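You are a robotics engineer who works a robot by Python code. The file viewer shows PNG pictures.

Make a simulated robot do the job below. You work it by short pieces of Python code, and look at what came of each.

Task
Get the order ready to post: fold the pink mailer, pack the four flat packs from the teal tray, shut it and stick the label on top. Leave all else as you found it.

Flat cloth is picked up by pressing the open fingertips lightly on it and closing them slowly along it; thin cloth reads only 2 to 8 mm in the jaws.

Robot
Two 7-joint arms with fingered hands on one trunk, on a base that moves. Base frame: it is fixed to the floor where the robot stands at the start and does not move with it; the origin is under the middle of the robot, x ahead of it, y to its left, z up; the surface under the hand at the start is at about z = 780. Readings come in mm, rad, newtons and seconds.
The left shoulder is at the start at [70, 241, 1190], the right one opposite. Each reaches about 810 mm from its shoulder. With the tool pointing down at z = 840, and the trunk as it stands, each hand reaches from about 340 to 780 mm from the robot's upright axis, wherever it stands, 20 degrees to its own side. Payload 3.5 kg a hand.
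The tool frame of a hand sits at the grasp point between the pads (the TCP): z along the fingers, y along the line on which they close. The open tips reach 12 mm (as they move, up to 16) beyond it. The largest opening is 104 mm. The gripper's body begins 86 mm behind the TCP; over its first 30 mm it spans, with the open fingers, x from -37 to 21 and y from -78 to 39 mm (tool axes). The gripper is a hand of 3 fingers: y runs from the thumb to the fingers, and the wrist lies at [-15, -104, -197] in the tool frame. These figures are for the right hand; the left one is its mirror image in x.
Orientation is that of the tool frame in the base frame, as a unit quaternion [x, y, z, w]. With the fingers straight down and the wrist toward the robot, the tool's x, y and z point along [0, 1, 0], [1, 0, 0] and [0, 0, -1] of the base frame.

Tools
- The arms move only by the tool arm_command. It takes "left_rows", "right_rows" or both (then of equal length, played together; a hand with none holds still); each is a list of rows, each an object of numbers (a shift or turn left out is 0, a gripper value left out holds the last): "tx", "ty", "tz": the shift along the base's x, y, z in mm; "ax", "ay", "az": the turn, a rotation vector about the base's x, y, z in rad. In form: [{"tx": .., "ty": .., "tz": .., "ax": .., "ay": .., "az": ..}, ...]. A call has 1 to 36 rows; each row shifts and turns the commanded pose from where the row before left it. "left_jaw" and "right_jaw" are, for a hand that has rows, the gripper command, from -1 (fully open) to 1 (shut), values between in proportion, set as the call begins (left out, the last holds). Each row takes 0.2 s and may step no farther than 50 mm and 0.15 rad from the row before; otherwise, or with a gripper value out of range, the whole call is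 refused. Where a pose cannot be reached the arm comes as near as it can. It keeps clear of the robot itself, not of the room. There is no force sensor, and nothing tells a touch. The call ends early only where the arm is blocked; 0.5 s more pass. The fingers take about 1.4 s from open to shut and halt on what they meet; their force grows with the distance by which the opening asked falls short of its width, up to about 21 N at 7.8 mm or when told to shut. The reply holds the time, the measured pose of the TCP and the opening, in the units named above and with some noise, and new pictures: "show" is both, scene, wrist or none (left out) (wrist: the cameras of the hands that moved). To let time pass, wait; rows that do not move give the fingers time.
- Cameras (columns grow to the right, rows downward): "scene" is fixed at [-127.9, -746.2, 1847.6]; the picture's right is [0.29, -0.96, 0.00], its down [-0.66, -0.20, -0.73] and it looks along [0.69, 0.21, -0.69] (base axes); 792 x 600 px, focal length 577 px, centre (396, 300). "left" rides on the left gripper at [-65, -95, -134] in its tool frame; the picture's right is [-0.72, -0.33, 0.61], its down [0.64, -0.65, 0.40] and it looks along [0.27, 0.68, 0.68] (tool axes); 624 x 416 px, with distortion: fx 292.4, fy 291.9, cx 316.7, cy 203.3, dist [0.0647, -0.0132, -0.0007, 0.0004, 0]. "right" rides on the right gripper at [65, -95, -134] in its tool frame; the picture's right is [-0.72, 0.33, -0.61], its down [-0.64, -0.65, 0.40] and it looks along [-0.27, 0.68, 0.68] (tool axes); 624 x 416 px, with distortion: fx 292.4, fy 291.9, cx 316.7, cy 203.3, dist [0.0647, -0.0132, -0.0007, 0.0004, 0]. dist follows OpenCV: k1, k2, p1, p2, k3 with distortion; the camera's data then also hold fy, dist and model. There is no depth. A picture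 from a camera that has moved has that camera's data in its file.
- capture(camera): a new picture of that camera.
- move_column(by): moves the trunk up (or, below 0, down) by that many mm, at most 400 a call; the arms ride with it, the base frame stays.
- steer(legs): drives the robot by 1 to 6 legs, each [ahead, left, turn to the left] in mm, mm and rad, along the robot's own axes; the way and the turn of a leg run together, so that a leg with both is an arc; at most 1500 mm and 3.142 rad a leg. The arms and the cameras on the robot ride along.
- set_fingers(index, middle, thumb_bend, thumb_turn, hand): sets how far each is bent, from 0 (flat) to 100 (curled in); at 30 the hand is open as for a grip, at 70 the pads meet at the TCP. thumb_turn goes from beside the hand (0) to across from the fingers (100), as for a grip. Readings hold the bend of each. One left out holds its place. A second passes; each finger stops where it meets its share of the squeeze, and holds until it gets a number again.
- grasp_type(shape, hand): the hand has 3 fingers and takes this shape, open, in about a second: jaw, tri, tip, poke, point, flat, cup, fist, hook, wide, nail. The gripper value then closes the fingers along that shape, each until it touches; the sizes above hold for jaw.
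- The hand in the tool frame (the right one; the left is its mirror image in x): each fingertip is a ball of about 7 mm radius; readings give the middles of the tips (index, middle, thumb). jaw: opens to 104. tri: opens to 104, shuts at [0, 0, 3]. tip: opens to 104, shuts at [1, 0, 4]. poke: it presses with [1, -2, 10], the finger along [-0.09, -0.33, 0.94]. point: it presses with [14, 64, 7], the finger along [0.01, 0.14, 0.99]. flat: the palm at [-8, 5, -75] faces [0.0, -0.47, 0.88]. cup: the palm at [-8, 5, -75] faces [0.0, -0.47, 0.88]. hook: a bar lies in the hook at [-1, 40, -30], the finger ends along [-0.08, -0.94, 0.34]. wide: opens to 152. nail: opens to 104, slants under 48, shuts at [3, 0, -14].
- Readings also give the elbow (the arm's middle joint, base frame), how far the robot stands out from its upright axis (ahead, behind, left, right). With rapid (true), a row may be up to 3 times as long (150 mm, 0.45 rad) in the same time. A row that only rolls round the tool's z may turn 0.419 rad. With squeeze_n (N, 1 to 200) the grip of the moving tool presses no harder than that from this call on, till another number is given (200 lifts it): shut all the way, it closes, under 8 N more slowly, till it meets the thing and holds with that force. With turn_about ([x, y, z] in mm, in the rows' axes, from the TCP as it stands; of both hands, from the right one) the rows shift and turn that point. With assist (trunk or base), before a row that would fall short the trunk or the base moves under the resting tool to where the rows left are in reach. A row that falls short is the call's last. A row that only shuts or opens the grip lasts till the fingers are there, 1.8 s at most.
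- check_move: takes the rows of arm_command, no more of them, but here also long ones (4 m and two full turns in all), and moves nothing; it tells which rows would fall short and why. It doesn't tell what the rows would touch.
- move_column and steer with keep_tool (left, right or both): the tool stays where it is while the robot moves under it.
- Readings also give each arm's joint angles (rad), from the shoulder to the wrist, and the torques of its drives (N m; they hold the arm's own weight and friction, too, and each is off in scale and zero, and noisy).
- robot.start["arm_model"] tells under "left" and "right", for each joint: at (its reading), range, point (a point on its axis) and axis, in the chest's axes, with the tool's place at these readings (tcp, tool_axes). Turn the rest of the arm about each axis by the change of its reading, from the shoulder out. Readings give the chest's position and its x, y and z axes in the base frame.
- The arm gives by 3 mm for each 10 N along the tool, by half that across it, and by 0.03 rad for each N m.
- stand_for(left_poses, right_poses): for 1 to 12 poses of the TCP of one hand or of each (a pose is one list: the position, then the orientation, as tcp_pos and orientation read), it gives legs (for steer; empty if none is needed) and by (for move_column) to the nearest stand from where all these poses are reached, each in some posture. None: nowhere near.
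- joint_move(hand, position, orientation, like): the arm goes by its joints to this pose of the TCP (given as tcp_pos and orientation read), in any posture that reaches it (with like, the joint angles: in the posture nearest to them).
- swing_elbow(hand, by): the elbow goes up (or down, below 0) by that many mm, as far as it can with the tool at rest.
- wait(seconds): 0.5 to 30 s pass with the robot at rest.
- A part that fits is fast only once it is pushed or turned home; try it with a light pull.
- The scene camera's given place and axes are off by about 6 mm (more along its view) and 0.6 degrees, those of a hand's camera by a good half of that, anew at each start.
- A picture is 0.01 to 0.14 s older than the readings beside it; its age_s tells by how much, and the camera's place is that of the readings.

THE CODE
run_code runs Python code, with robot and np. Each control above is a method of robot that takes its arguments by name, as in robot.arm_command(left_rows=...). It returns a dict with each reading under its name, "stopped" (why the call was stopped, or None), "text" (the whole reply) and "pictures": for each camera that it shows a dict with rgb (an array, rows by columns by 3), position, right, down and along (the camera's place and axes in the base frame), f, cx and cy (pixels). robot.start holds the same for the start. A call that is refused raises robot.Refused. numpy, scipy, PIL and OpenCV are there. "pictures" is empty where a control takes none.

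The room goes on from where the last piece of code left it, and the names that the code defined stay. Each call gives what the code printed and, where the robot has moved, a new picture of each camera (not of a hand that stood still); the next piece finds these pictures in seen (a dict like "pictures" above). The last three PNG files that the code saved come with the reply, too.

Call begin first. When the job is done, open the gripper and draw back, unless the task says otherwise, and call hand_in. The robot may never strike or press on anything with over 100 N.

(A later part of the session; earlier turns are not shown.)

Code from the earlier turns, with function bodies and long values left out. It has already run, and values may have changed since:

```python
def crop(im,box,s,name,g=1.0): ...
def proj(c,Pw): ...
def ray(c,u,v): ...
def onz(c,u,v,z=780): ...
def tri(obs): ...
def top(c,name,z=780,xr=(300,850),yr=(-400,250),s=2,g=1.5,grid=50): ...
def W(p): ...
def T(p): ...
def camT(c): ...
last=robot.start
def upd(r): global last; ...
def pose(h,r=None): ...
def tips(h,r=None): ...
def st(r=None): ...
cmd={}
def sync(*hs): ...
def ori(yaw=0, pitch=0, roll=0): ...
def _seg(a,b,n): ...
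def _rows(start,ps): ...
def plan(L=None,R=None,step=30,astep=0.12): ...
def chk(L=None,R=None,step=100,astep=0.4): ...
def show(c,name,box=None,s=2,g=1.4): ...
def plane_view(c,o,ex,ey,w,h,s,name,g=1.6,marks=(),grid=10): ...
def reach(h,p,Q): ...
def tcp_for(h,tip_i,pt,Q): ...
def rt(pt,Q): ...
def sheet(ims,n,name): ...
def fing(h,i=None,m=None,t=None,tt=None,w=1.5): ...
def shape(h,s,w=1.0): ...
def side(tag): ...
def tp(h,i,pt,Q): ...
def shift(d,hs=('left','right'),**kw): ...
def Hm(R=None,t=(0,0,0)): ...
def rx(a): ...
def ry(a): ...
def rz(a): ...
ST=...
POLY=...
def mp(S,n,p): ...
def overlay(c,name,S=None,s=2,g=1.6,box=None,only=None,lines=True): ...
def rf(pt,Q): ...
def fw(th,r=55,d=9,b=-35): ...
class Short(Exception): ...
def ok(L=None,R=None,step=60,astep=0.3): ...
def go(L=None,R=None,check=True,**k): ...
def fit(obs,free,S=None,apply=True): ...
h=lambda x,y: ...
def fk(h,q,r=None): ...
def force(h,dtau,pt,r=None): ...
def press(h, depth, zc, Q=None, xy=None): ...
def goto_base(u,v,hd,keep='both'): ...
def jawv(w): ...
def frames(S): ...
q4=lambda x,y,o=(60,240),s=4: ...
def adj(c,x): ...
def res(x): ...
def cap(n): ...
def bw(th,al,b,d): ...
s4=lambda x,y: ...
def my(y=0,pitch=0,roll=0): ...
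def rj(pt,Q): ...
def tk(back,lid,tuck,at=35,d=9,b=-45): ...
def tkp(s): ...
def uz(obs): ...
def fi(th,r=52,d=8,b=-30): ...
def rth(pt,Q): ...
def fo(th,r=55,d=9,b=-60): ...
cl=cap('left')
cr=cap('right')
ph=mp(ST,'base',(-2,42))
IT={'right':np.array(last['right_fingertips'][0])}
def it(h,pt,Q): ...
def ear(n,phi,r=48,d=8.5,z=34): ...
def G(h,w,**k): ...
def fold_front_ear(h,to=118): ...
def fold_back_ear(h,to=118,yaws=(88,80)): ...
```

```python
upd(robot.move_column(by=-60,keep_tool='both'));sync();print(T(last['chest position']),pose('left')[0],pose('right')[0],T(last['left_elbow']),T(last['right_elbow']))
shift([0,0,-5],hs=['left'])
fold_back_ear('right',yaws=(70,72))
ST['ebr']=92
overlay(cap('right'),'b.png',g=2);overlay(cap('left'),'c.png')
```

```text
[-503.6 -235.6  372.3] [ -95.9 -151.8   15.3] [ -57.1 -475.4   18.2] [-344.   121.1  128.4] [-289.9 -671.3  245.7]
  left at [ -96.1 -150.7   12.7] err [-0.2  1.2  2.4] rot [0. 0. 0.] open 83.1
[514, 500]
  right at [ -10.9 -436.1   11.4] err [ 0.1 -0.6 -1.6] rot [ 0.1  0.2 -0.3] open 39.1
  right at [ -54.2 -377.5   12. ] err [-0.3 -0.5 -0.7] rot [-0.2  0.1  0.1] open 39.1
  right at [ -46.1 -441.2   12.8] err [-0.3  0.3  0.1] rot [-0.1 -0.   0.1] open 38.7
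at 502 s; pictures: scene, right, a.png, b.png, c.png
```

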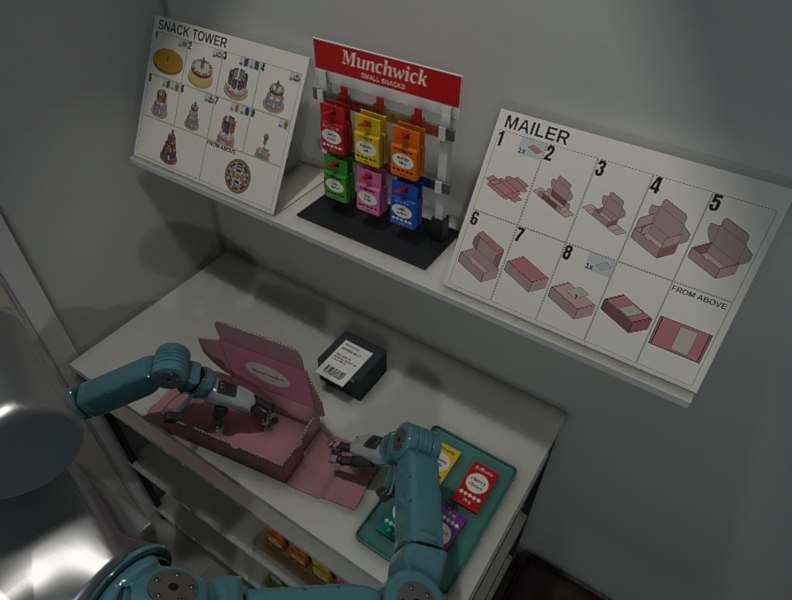

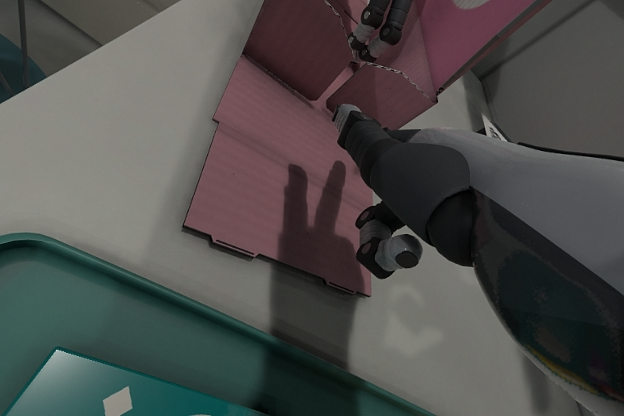

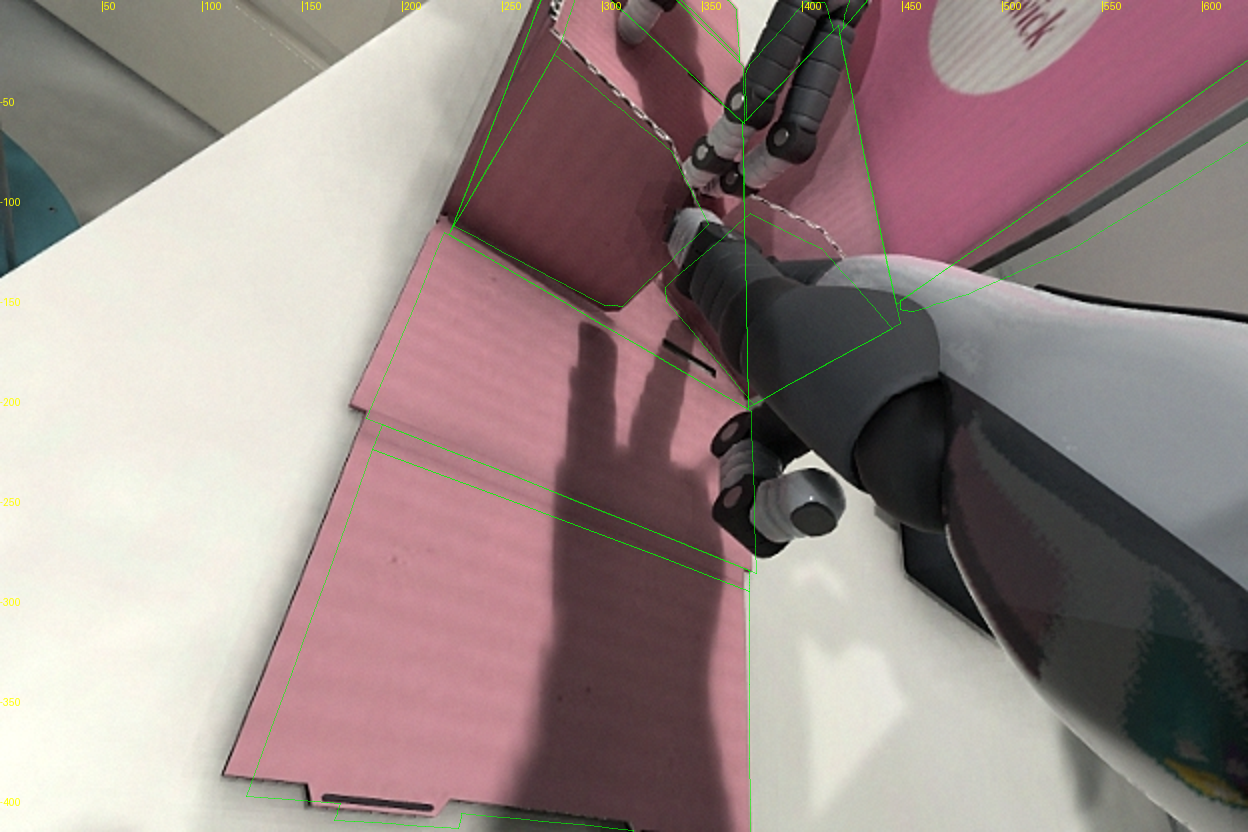

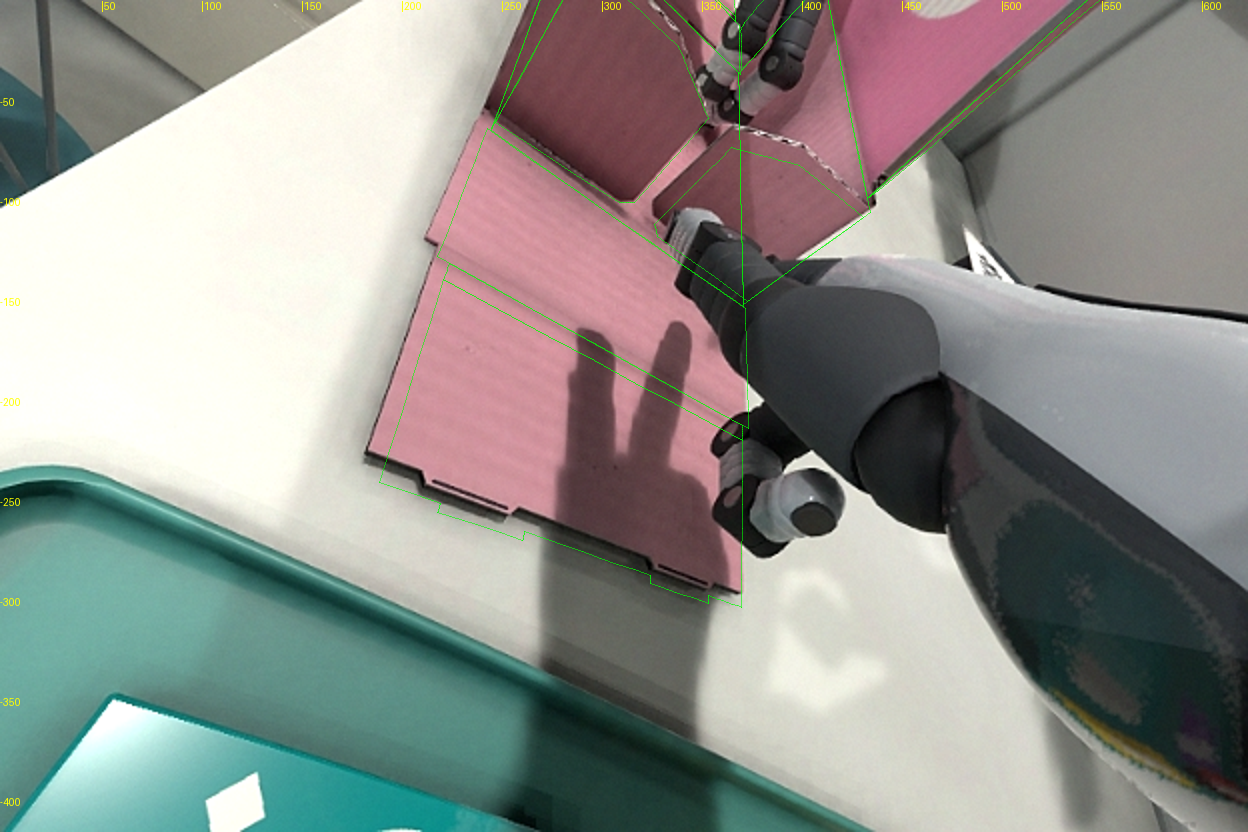

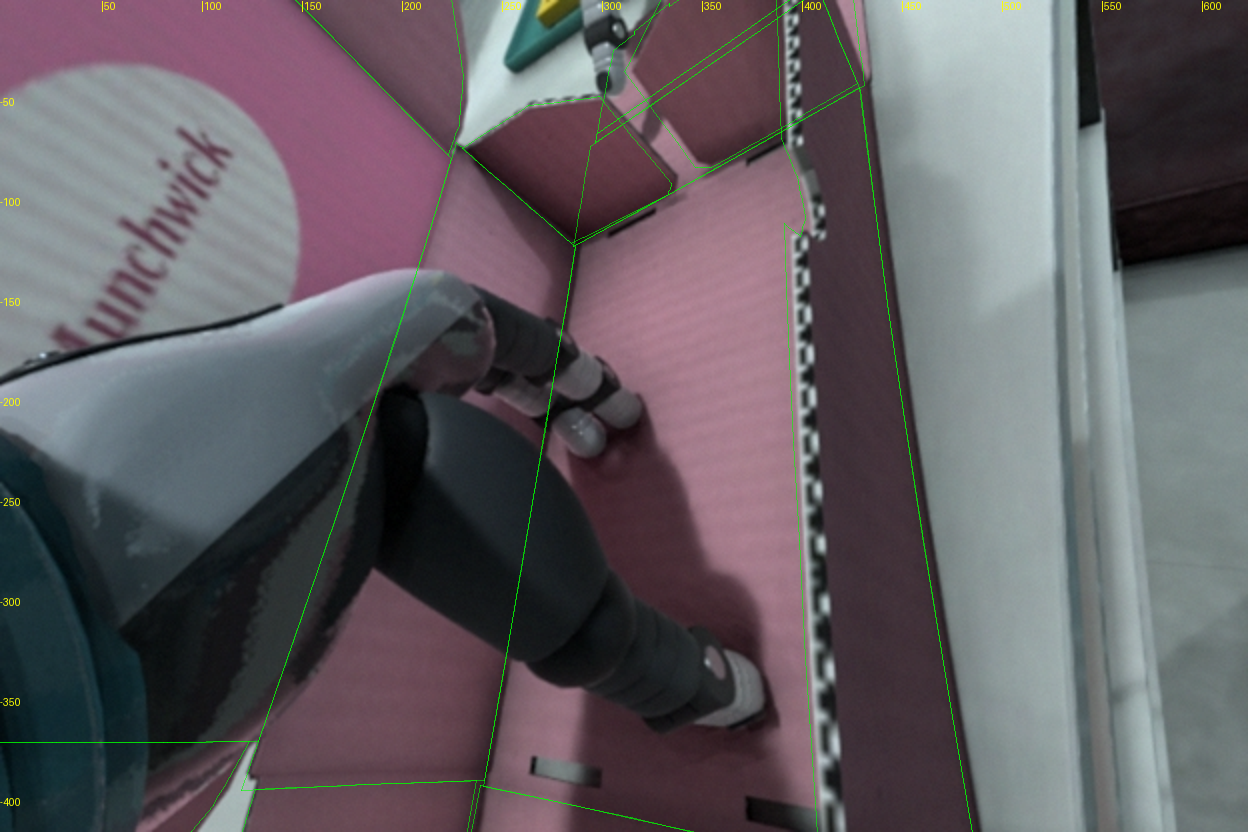

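```python
ST.update(ebr=95,u=-89.5,v=-189)
shift([0,-20,60],hs=['right']);go(R=([-90,-430,130],my(55)))
shape('right','jaw',0)
shift([0,0,25],hs=['left']);sync();shift([-5,0,85],hs=['left']);print(T(last['left_elbow']))
go(L=([-110,-40,125],my(-55)));print(T(last['left_elbow']))
go(L=([-110,50,120],my(-55)));print(T(last['left_elbow']))
shape('left','flat',2);fing('left',m=100,w=2);sync()
IT['left']=np.array(last['left_fingertips'][0]);print(IT)
ph=mp(ST,'base',(-2,-30))
go(R=([ph[0],ph[1],115],my(60)),rj=jawv(85))
press('right',6,14)
cr=cap('right');overlay(cr,'a.png',g=2);st()
```

```text
right at [ -46.8 -460.9   72. ] err [-0.9  0.6 -0.7] rot [-0.1 -0.   0.1] open 38.7
  right at [ -90.3 -428.8  128.9] err [-0.3  1.2 -1.1] rot [-0.1 -0.1  0.1] open 38.7
  left at [ -97.4 -147.9   27.5] err [-1.5  3.9 -7.8] rot [0.4 0.5 0. ] open 85.3
  left at [-102.1 -148.1  113.4] err [ 0.3 -0.2  0.9] rot [-0.1 -0.1  0. ] open 85.6
[-303.4  124.6  156.2]
  left at [-110.5  -41.7  124.1] err [-0.5 -1.7 -0.9] rot [-0.4 -0.1 -0.2] open 85.6
[-355.1  197.3  173. ]
  left at [-110.3   49.   118.8] err [-0.3 -1.  -1.2] rot [-0.6 -0.2  0. ] open 85.6
  !! left elbow [-402.   243.4  195.8]
[-402.   243.4  195.8]
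{'right': array([ 10.9,  95. , -22.4]), 'left': array([-11.9,  95.8, -25.1])}
  right at [ -88.7 -220.9  116.1] err [-2.1 -2.   1.1] rot [-0.3  0.  -0.2] open 85.9
  !! left elbow [-402.   243.4  195.8]
  !! left elbow [-403.8  240.8  201.3]
  !! left elbow [-403.8  240.8  201.3]
  !! left elbow [-403.8  240.8  201.3]
 press right [ -86.6 -216.3   12.6] give [-1.2  1.2  4.6] F [-0.6  0.6 -9.6] [37.0, 39.0, 37.0, 98.0]
t 521.5 stopped None robot [-566.5 -230. ] -15.8 chest [-503.2 -236.4  372. ]
left [-111.6   48.3  120.6] y [0.7, -0.72, 0.0] z [0.0, -0.0, -1.0] fingers open 38.3 elb [-403.8  240.8  201.3] q [0.47, 0.91, -0.1, 2.09, 1.26, -1.43, -0.23]
   tips [[-53.4, -28.5, 146.1], [-109.4, 59.7, 178.5], [-100.7, -19.6, 167.8]] bend [1.0, 100.0, 33.0, 15.0]
right [ -86.6 -216.3   12.6] y [0.36, 0.93, 0.01] z [0.01, 0.01, -1.0] jaw open 85.3 elb [-242.2 -568.2  209.1] q [1.14, 0.4, -1.29, 1.66, 1.04, -0.97, -0.05]
   tips [[-74.5, -167.4, 9.1], [-59.3, -175.6, 10.2], [-105.1, -263.6, 8.9]] bend [37.0, 39.0, 37.0, 98.0]
at 522 s; pictures: scene, right, left, a.png
```

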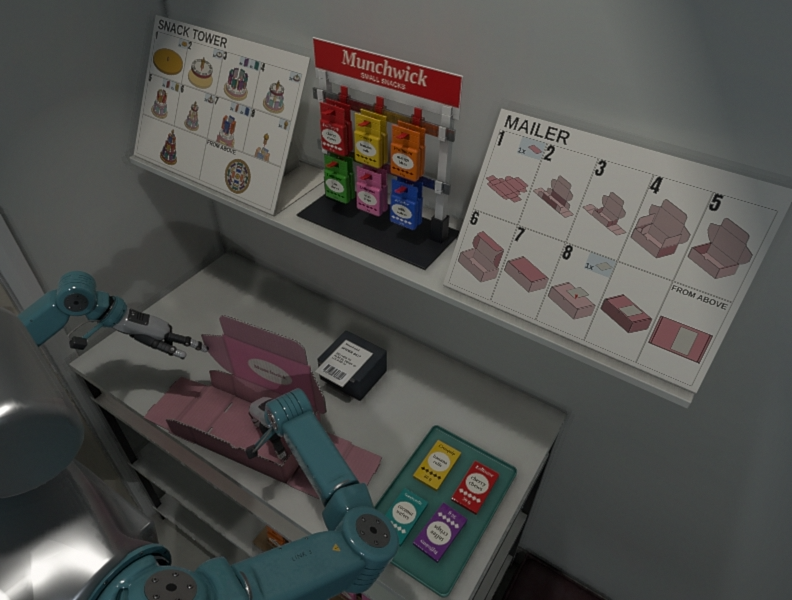

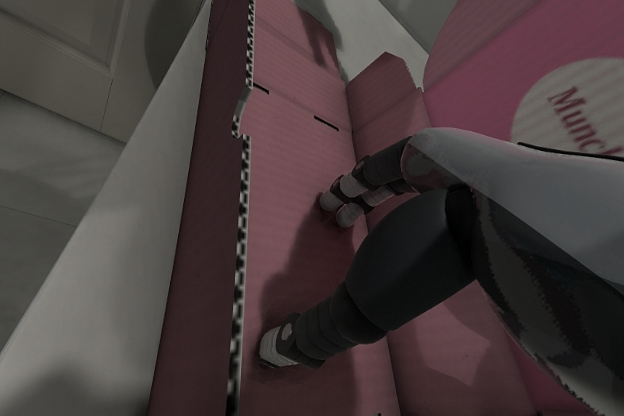

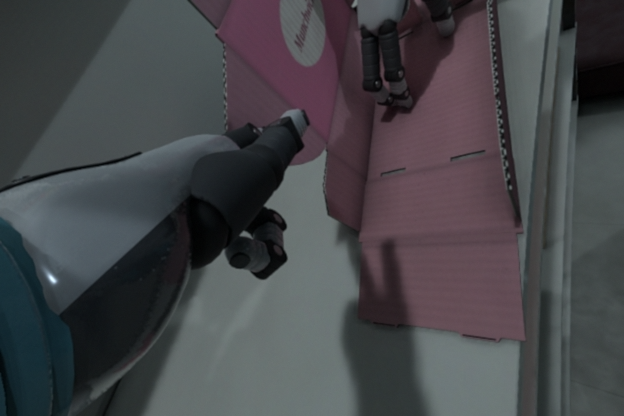

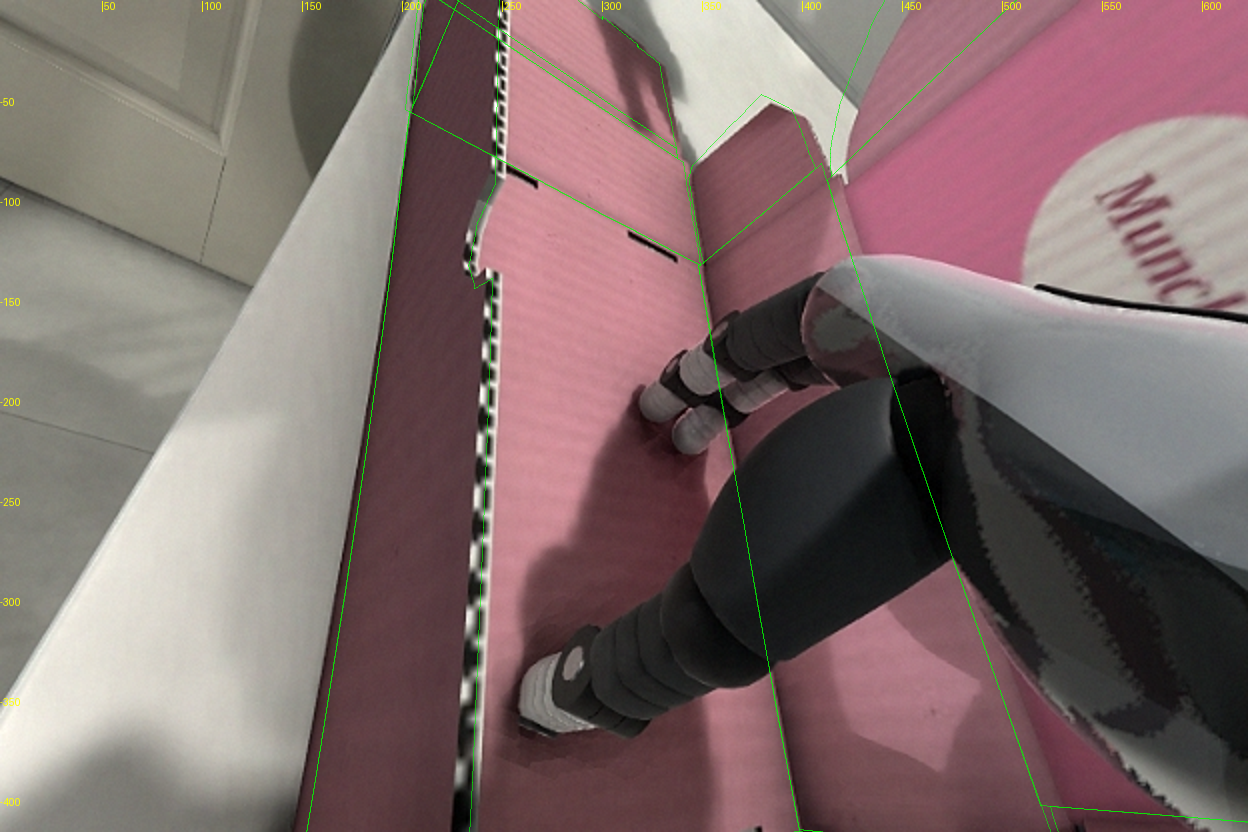

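```python
goto_base(-615,-325,0)
t1=np.array(last['right_joint torques']);shift([0,0,20],hs=['right']);sync('right')
ph=mp(ST,'base',(-8,-30));press('right',7,13,my(65),ph[:2])
fold_front_ear('left')
ST['efl']=93
overlay(cap('right'),'b.png',g=2);overlay(cap('left'),'c.png');print(T(last['left_elbow']))
```

```text
base None [-613.4 -328.9] -0.1 elbows [-438.1  157.7  217. ] [-264.7 -552.1  220.9]
  right at [ -86.8 -214.6   33.9] err [-0.  -0.6 -0.8] rot [ 0.   0.1 -0.1] open 84.6
 press right [ -92.2 -218.4   13.8] give [0.8 3.  7.8] F [ -0.1  -0.1 -13.1] [37.0, 39.0, 39.0, 98.0]
  left at [-272.6   25.4   79.8] err [1.6 0.9 0.1] rot [ 0.2 -0.  -0.1] open 38.3
  left at [-274.    26.3   10.5] err [0.3 1.9 0.8] rot [ 0.2 -0.  -0.1] open 38.3
  left at [-131.1   -3.    10.3] err [ 1.4 -1.7 -1.3] rot [-0.1  0.1  0.1] open 38.3
  left at [-140.8   61.8   12.7] err [ 0.7 -1.4  1.1] rot [-0.1  0.1  0.1] open 38.2
[-417.3  127.7  189.3]
at 546 s; pictures: scene, right, left, a.png, b.png, c.png
```

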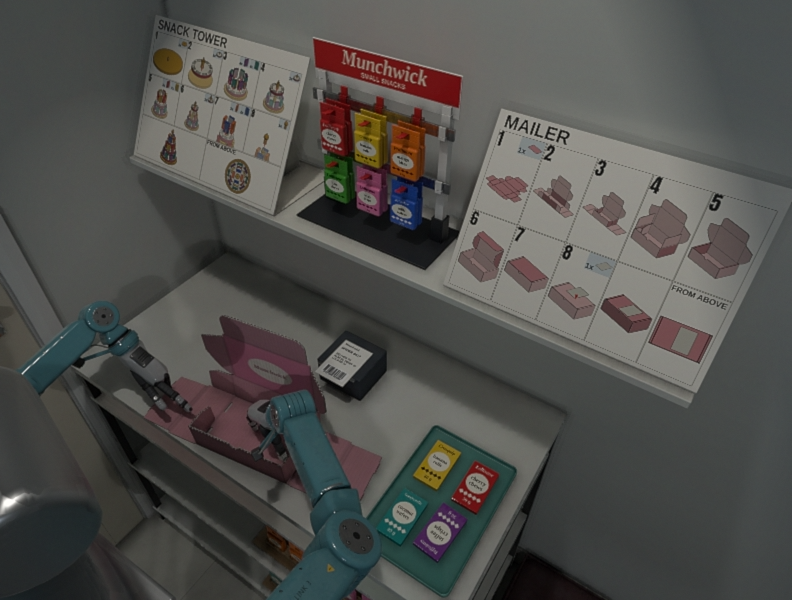

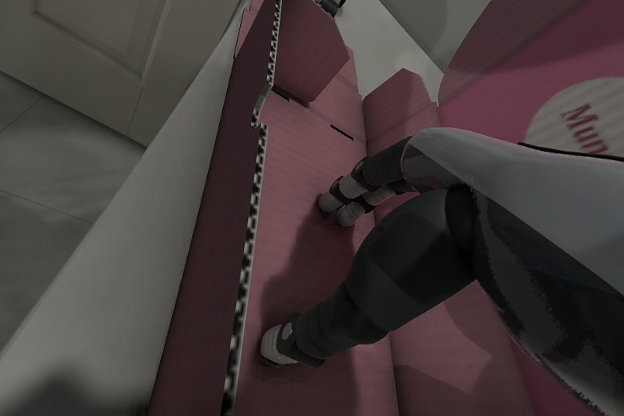

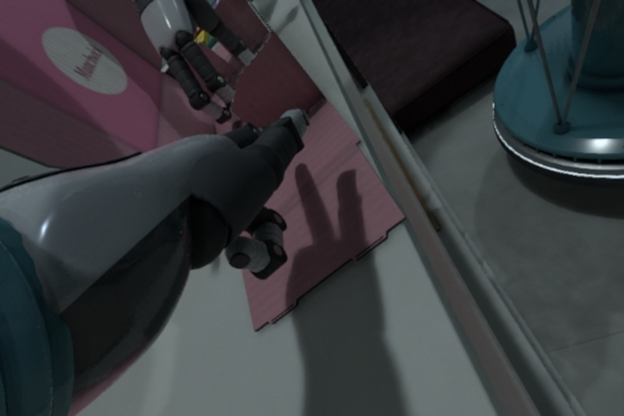

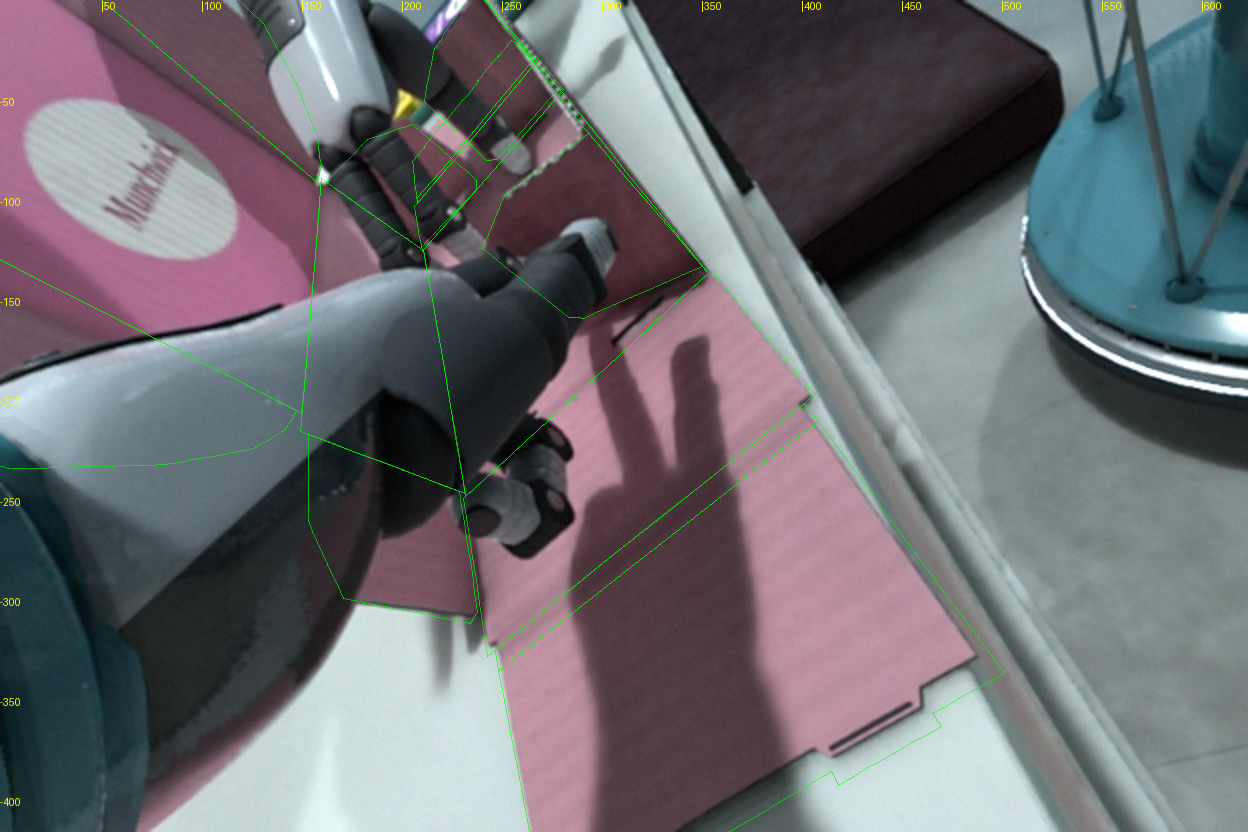

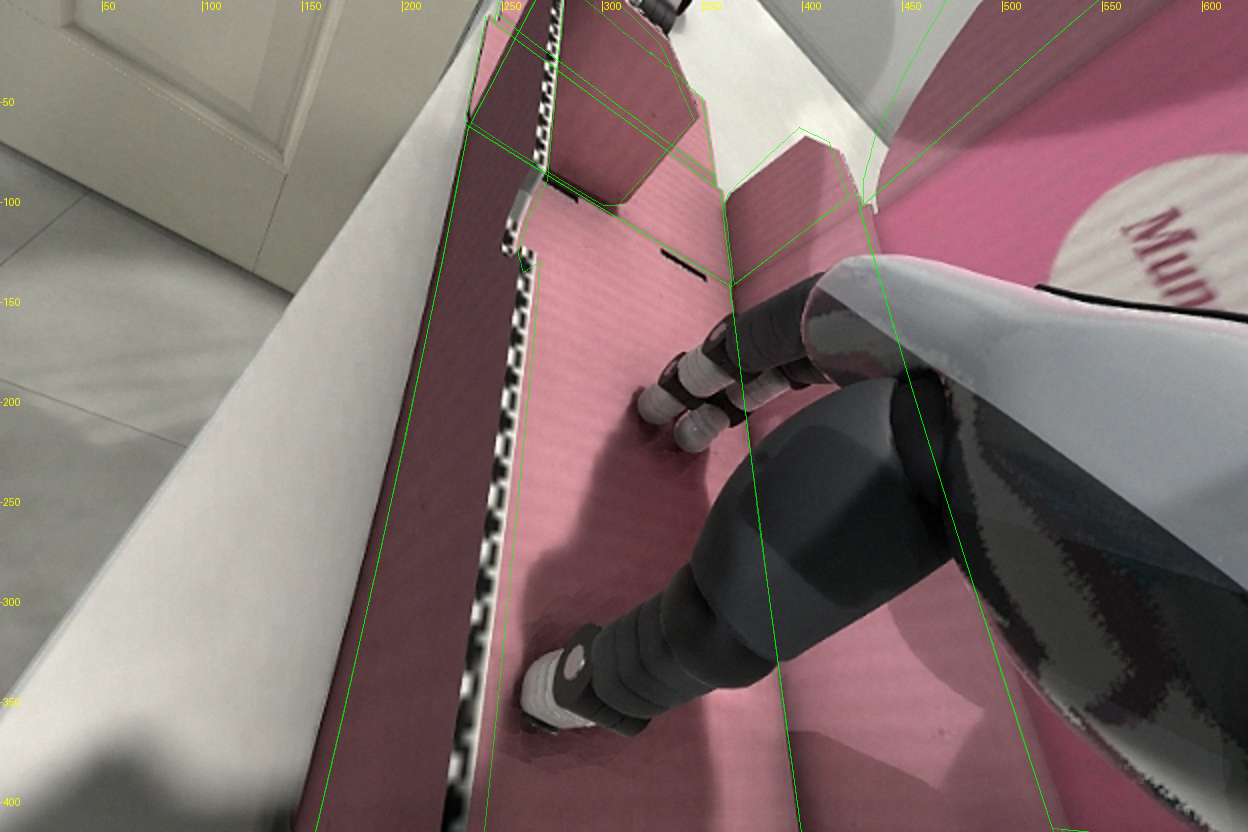

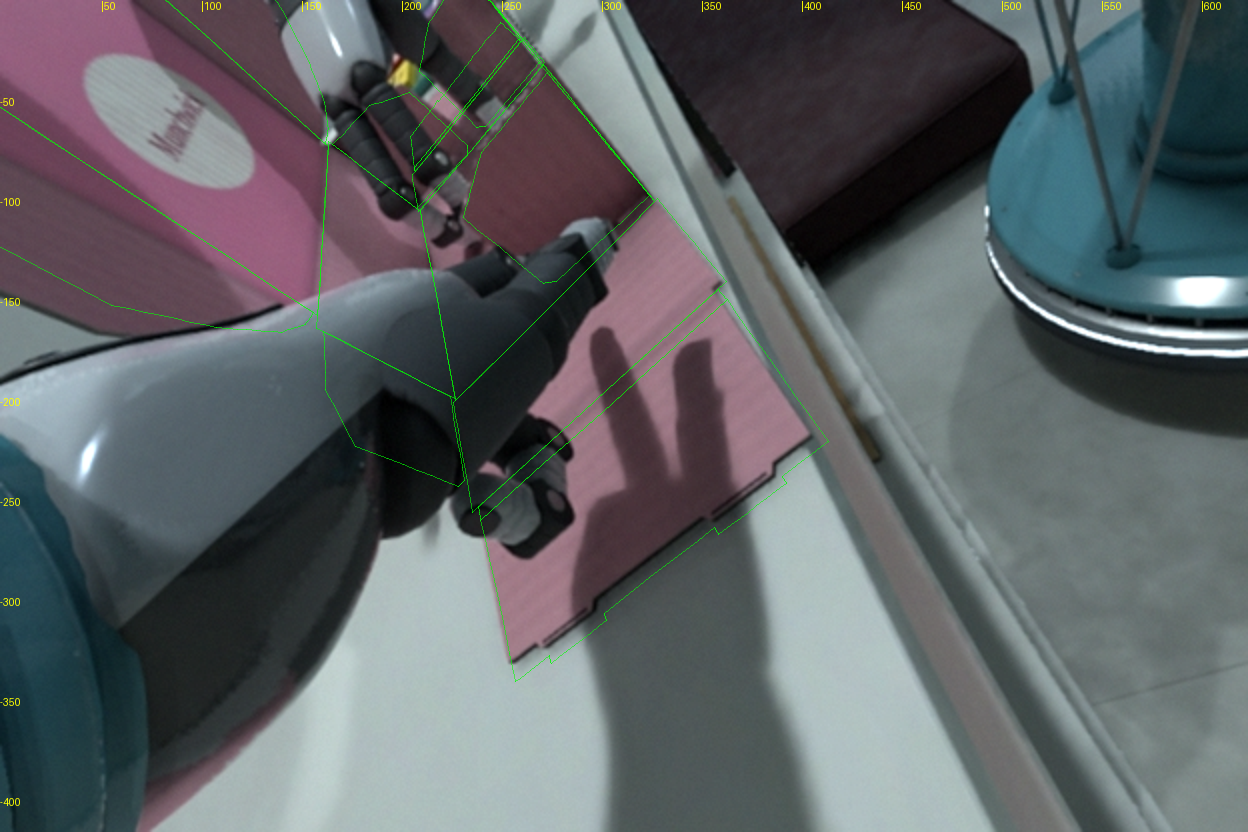

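```python
ST.update(efl=92,front=87.5,back=88.5)
shift([0,30,0],hs=['left'])
fold_back_ear('left',yaws=(68,74))
ST['ebl']=93
overlay(cap('right'),'b.png',g=2);overlay(cap('left'),'c.png');print(T(last['left_elbow']))
```

```text
left at [-141.8   91.2   12.6] err [-0.3 -2.   1. ] rot [-0.1  0.1  0.1] open 38.2
[538, 521]
  left at [-66.5  70.1  11.4] err [ 1.2 -0.6  1.5] rot [-0.1  0.2  0.1] open 38.2
  left at [-112.6    1.2   10.5] err [-1.  -0.6 -1.1] rot [-0.1 -0.3  0.4] open 38.2
  left at [-127.1   64.8   10. ] err [-1.1 -0.1 -1.6] rot [-0.4 -0.  -0.1] open 38.3
[-438.3  131.7  186.2]
at 560 s; pictures: scene, left, a.png, b.png, c.png
```

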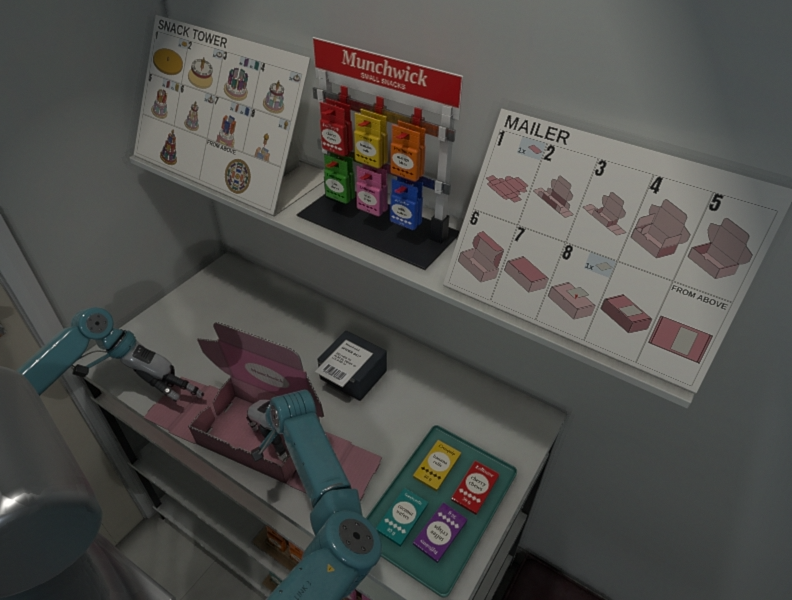

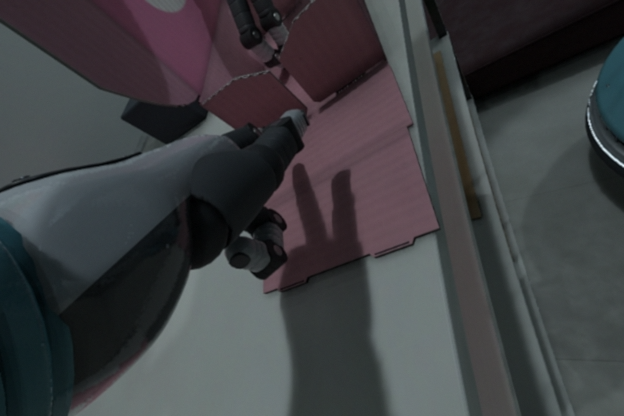

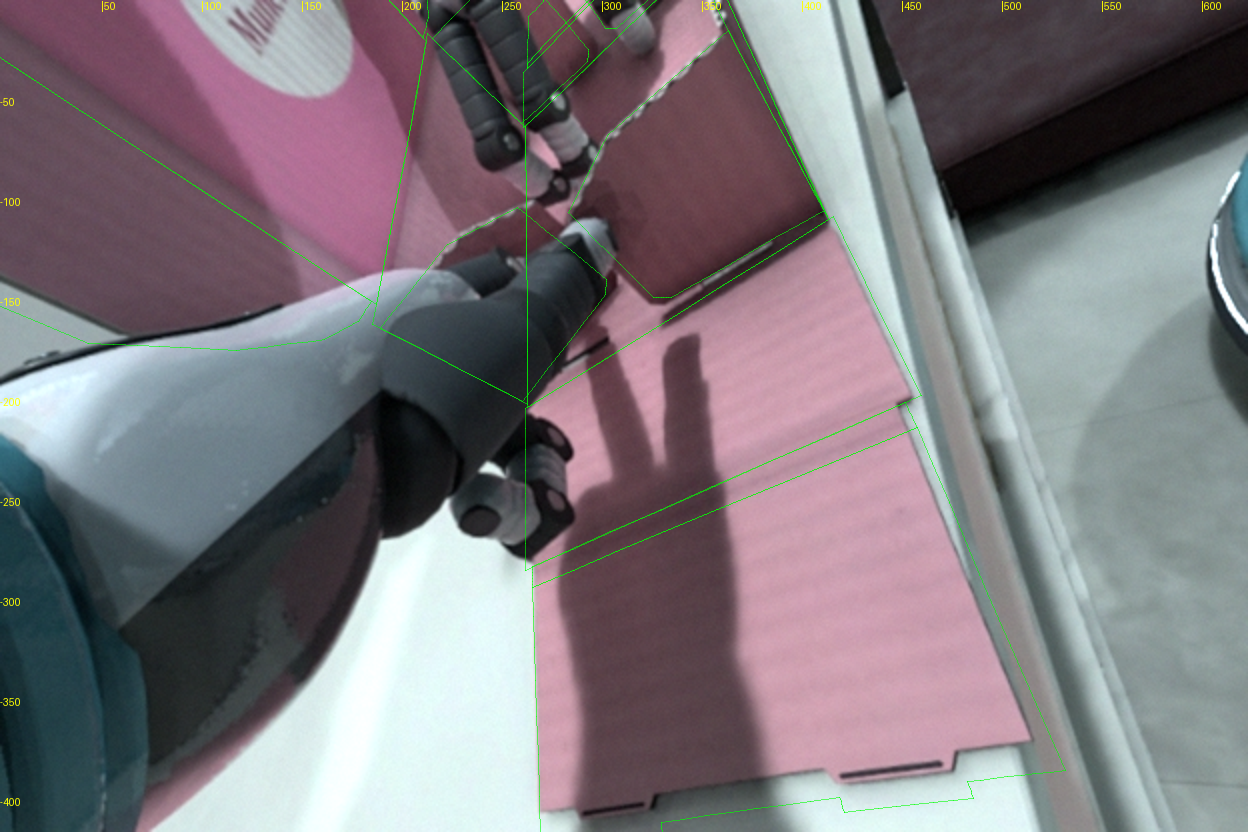

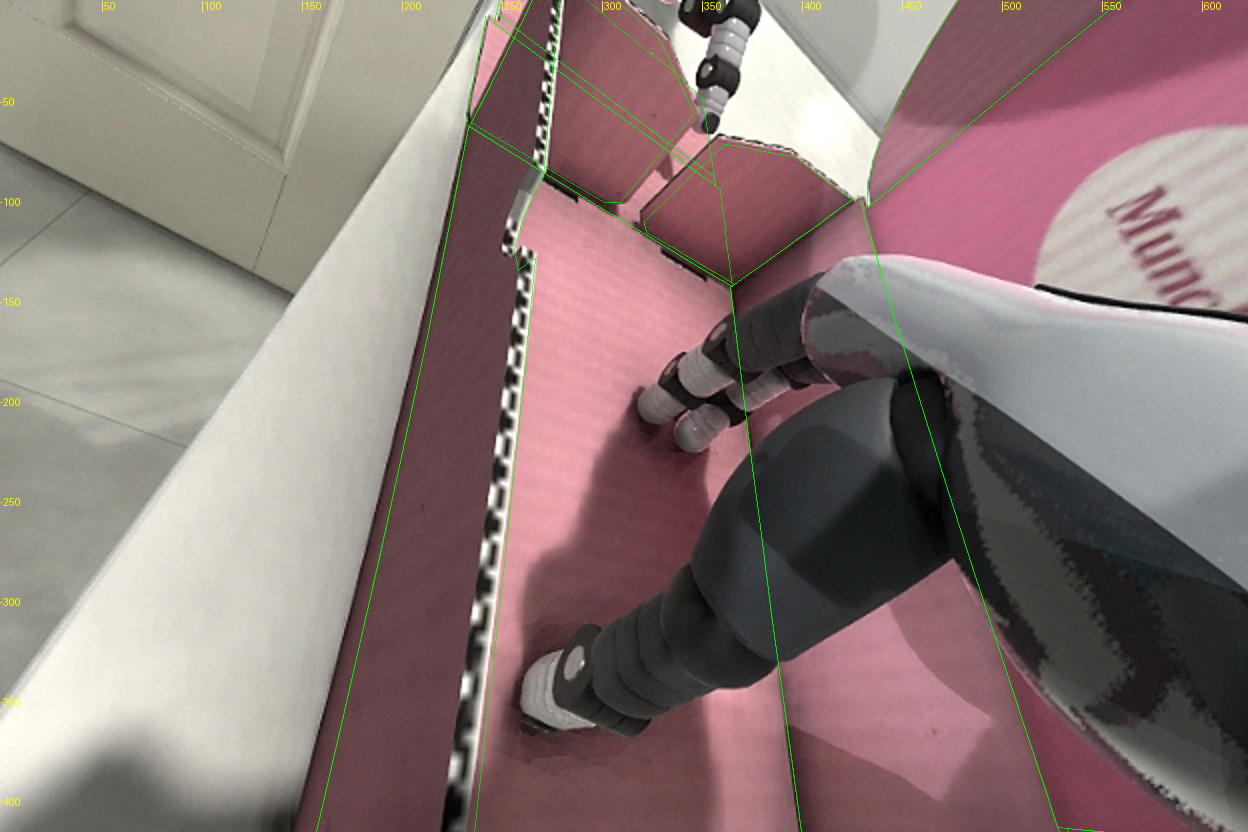

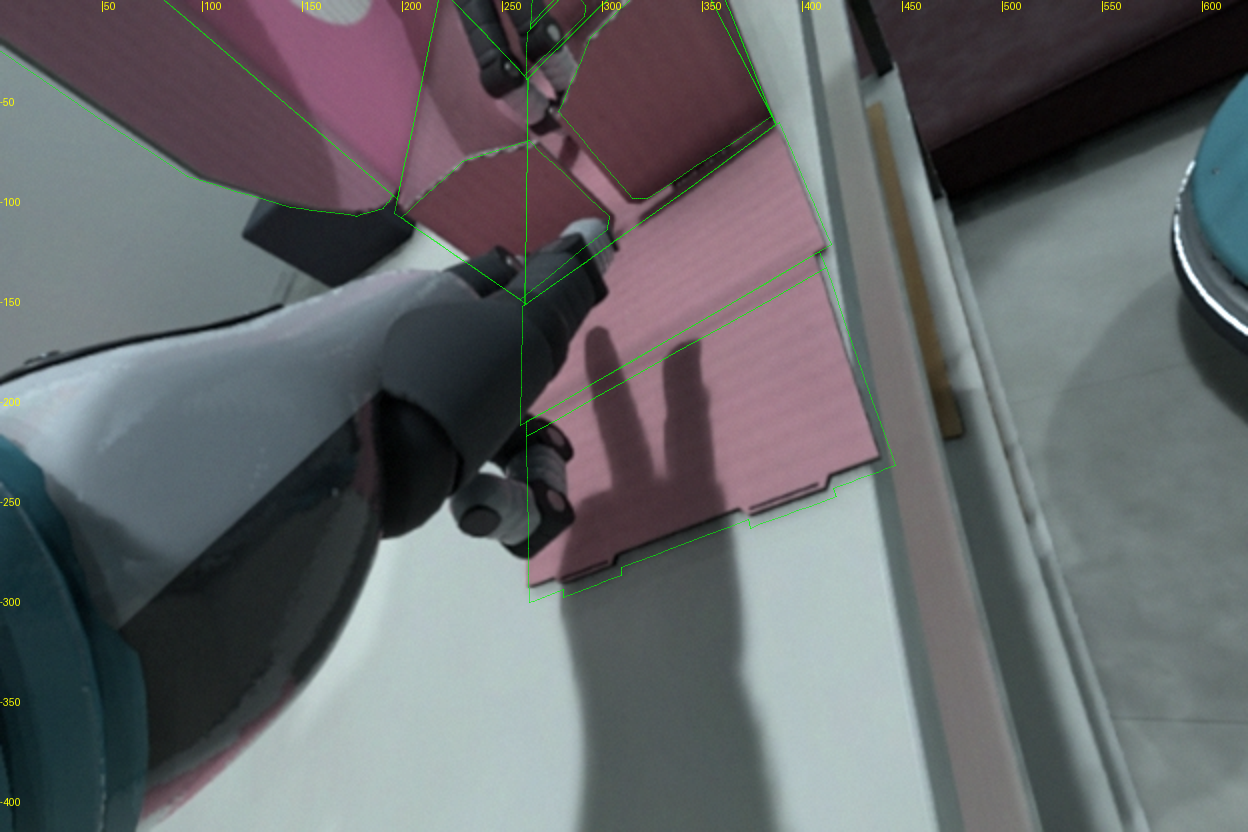

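```python
for s,k in((1,'l'),(-1,'r')):
    f=lambda L:[(a,s*b) for a,b in L]
    POLY['i'+k]=f([(-66,0),(66,0),(63,67),(49,67),(47,70),(25,70),(23,67),(-23,67),(-25,70),(-47,70),(-49,67),(-63,67)])
ST.update(efl=94,ebl=95)
FTs={'right':np.array([-10.5,105.7,-20.3]),'left':np.array([10.5,105.7,-20.3])}
def ft(h,pt,Q): return (np.asarray(pt,float)-Q.apply(FTs[h]),Q)
shift([0,50,50],hs=['left']);shape('left','flat',0)
shift([0,0,25],hs=['right']);sync();shift([-10,0,85],hs=['right'])
Qg=my(0,pitch=-2);pg=mp(ST,'front',(-46,0,0))
go(R=(pg+[0,0,70],Qg),rj=jawv(45));sync()
print(last['left_fingertips'])
cr=cap('right');overlay(cr,'a.png',g=2)
```

```text
left at [-125.9  113.6   61. ] err [ 0.1 -1.3 -0.6] rot [-0.4 -0.  -0.1] open 38.3
  right at [ -92.7 -221.9   32.4] err [-0.2 -2.   1.2] rot [-0.  -0.2 -0. ] open 85.5
  right at [-102.3 -221.6  115.4] err [ 0.5  0.4 -2. ] rot [ 0.   0.1 -0. ] open 88.0
  right at [-159.2 -200.3  115.1] err [ 0.9  0.2 -2.4] rot [-0.1 -0.1 -0.1] open 45.0
[[-12.1, 96.0, -24.3], [10.6, 105.7, -20.1], [-39.7, 56.5, -46.9]]
at 567 s; pictures: scene, right, left, a.png
```

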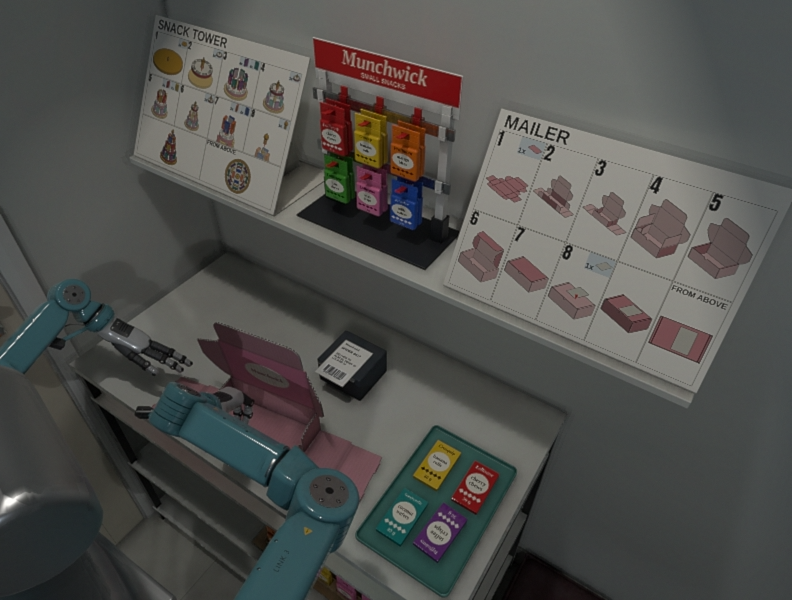

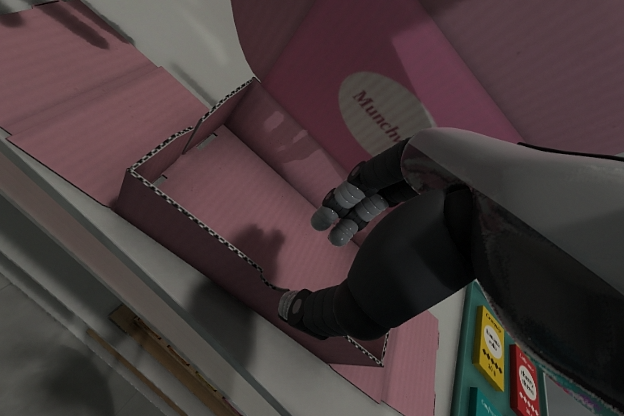

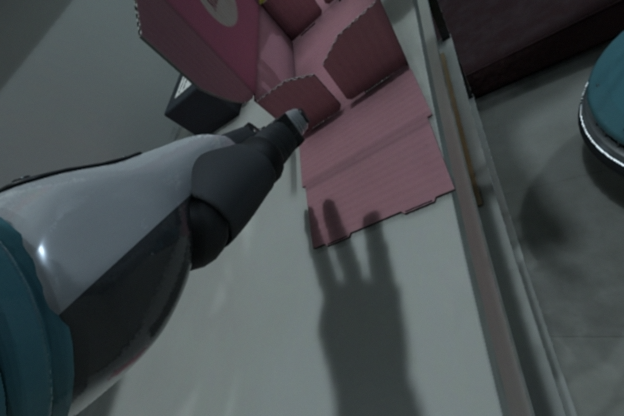

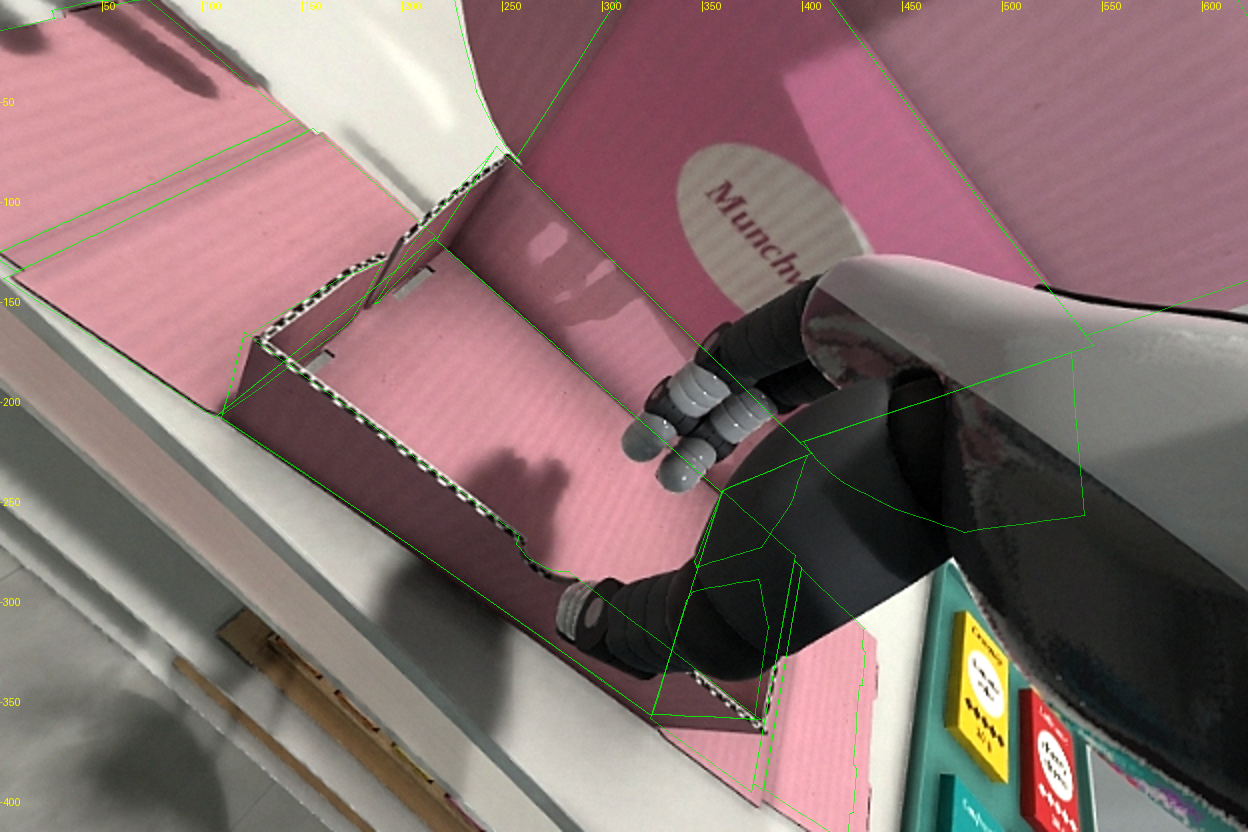

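```python
ST.update(v=-191,u=-90)
def tilted(S,deg):
    Hb=mp(S,'base',(69.5,0));S2=dict(S,pitch=deg);d=Hb-mp(S2,'base',(69.5,0))
    return dict(S2,u=S['u']+d[0],v=S['v']+d[1],z=S['z']+d[2])
def pinch_tilt(h,deg=14):
    J='lj' if h=='left' else 'rj';g=lambda t:(mp(tilted(ST,t),'front',(-46,0,0)),my(0,pitch=-2-t*0.8))
    G(h,g(0),step=15);G(h,g(0),**{J:1},squeeze_n=200);upd(robot.wait(seconds=0.5))
    G(h,[g(deg/2),g(deg)],step=8);return g
g=pinch_tilt('right')
def mb(a,b,z): 
    p=mp(dict(ST,pitch=0,roll=0),'base',(a,b));p[2]=z;return p
Qs=my(-72,pitch=12)
go(L=[ft('left',mb(-30,290,45),Qs)]);sync('left')
go(L=[ft('left',mb(-25,280,11),Qs)],step=12);print(tips('left')[1],T(last['left_elbow']))
overlay(cap('left'),'a.png',tilted(ST,14))
```

```text
right at [-160.5 -205.1   46.9] err [ 0.1 -2.6 -0.6] rot [-0.   0.   0.2] open 45.0
  right at [-160.7 -205.2   47.1] err [-0.1 -2.6 -0.4] rot [-0.   0.   0.3] open 0.1
  right at [-145.9 -199.9   81.5] err [-0.5  0.2  1.3] rot [0.3 0.3 0.4] open 0.1
  left at [-220.4  175.1    2.9] err [ 0.8  1.4 -0.3] rot [ 0.4 -0.2  0.4] open 96.1
  left at [-215.5  164.5  -30.7] err [-0.8 -0.1  0.1] rot [ 0.  -0.  -0.1] open 96.1
[-160.8   81.    11. ] [-498.9  151.7  185.2]
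at 576 s; pictures: scene, right, left, a.png
```

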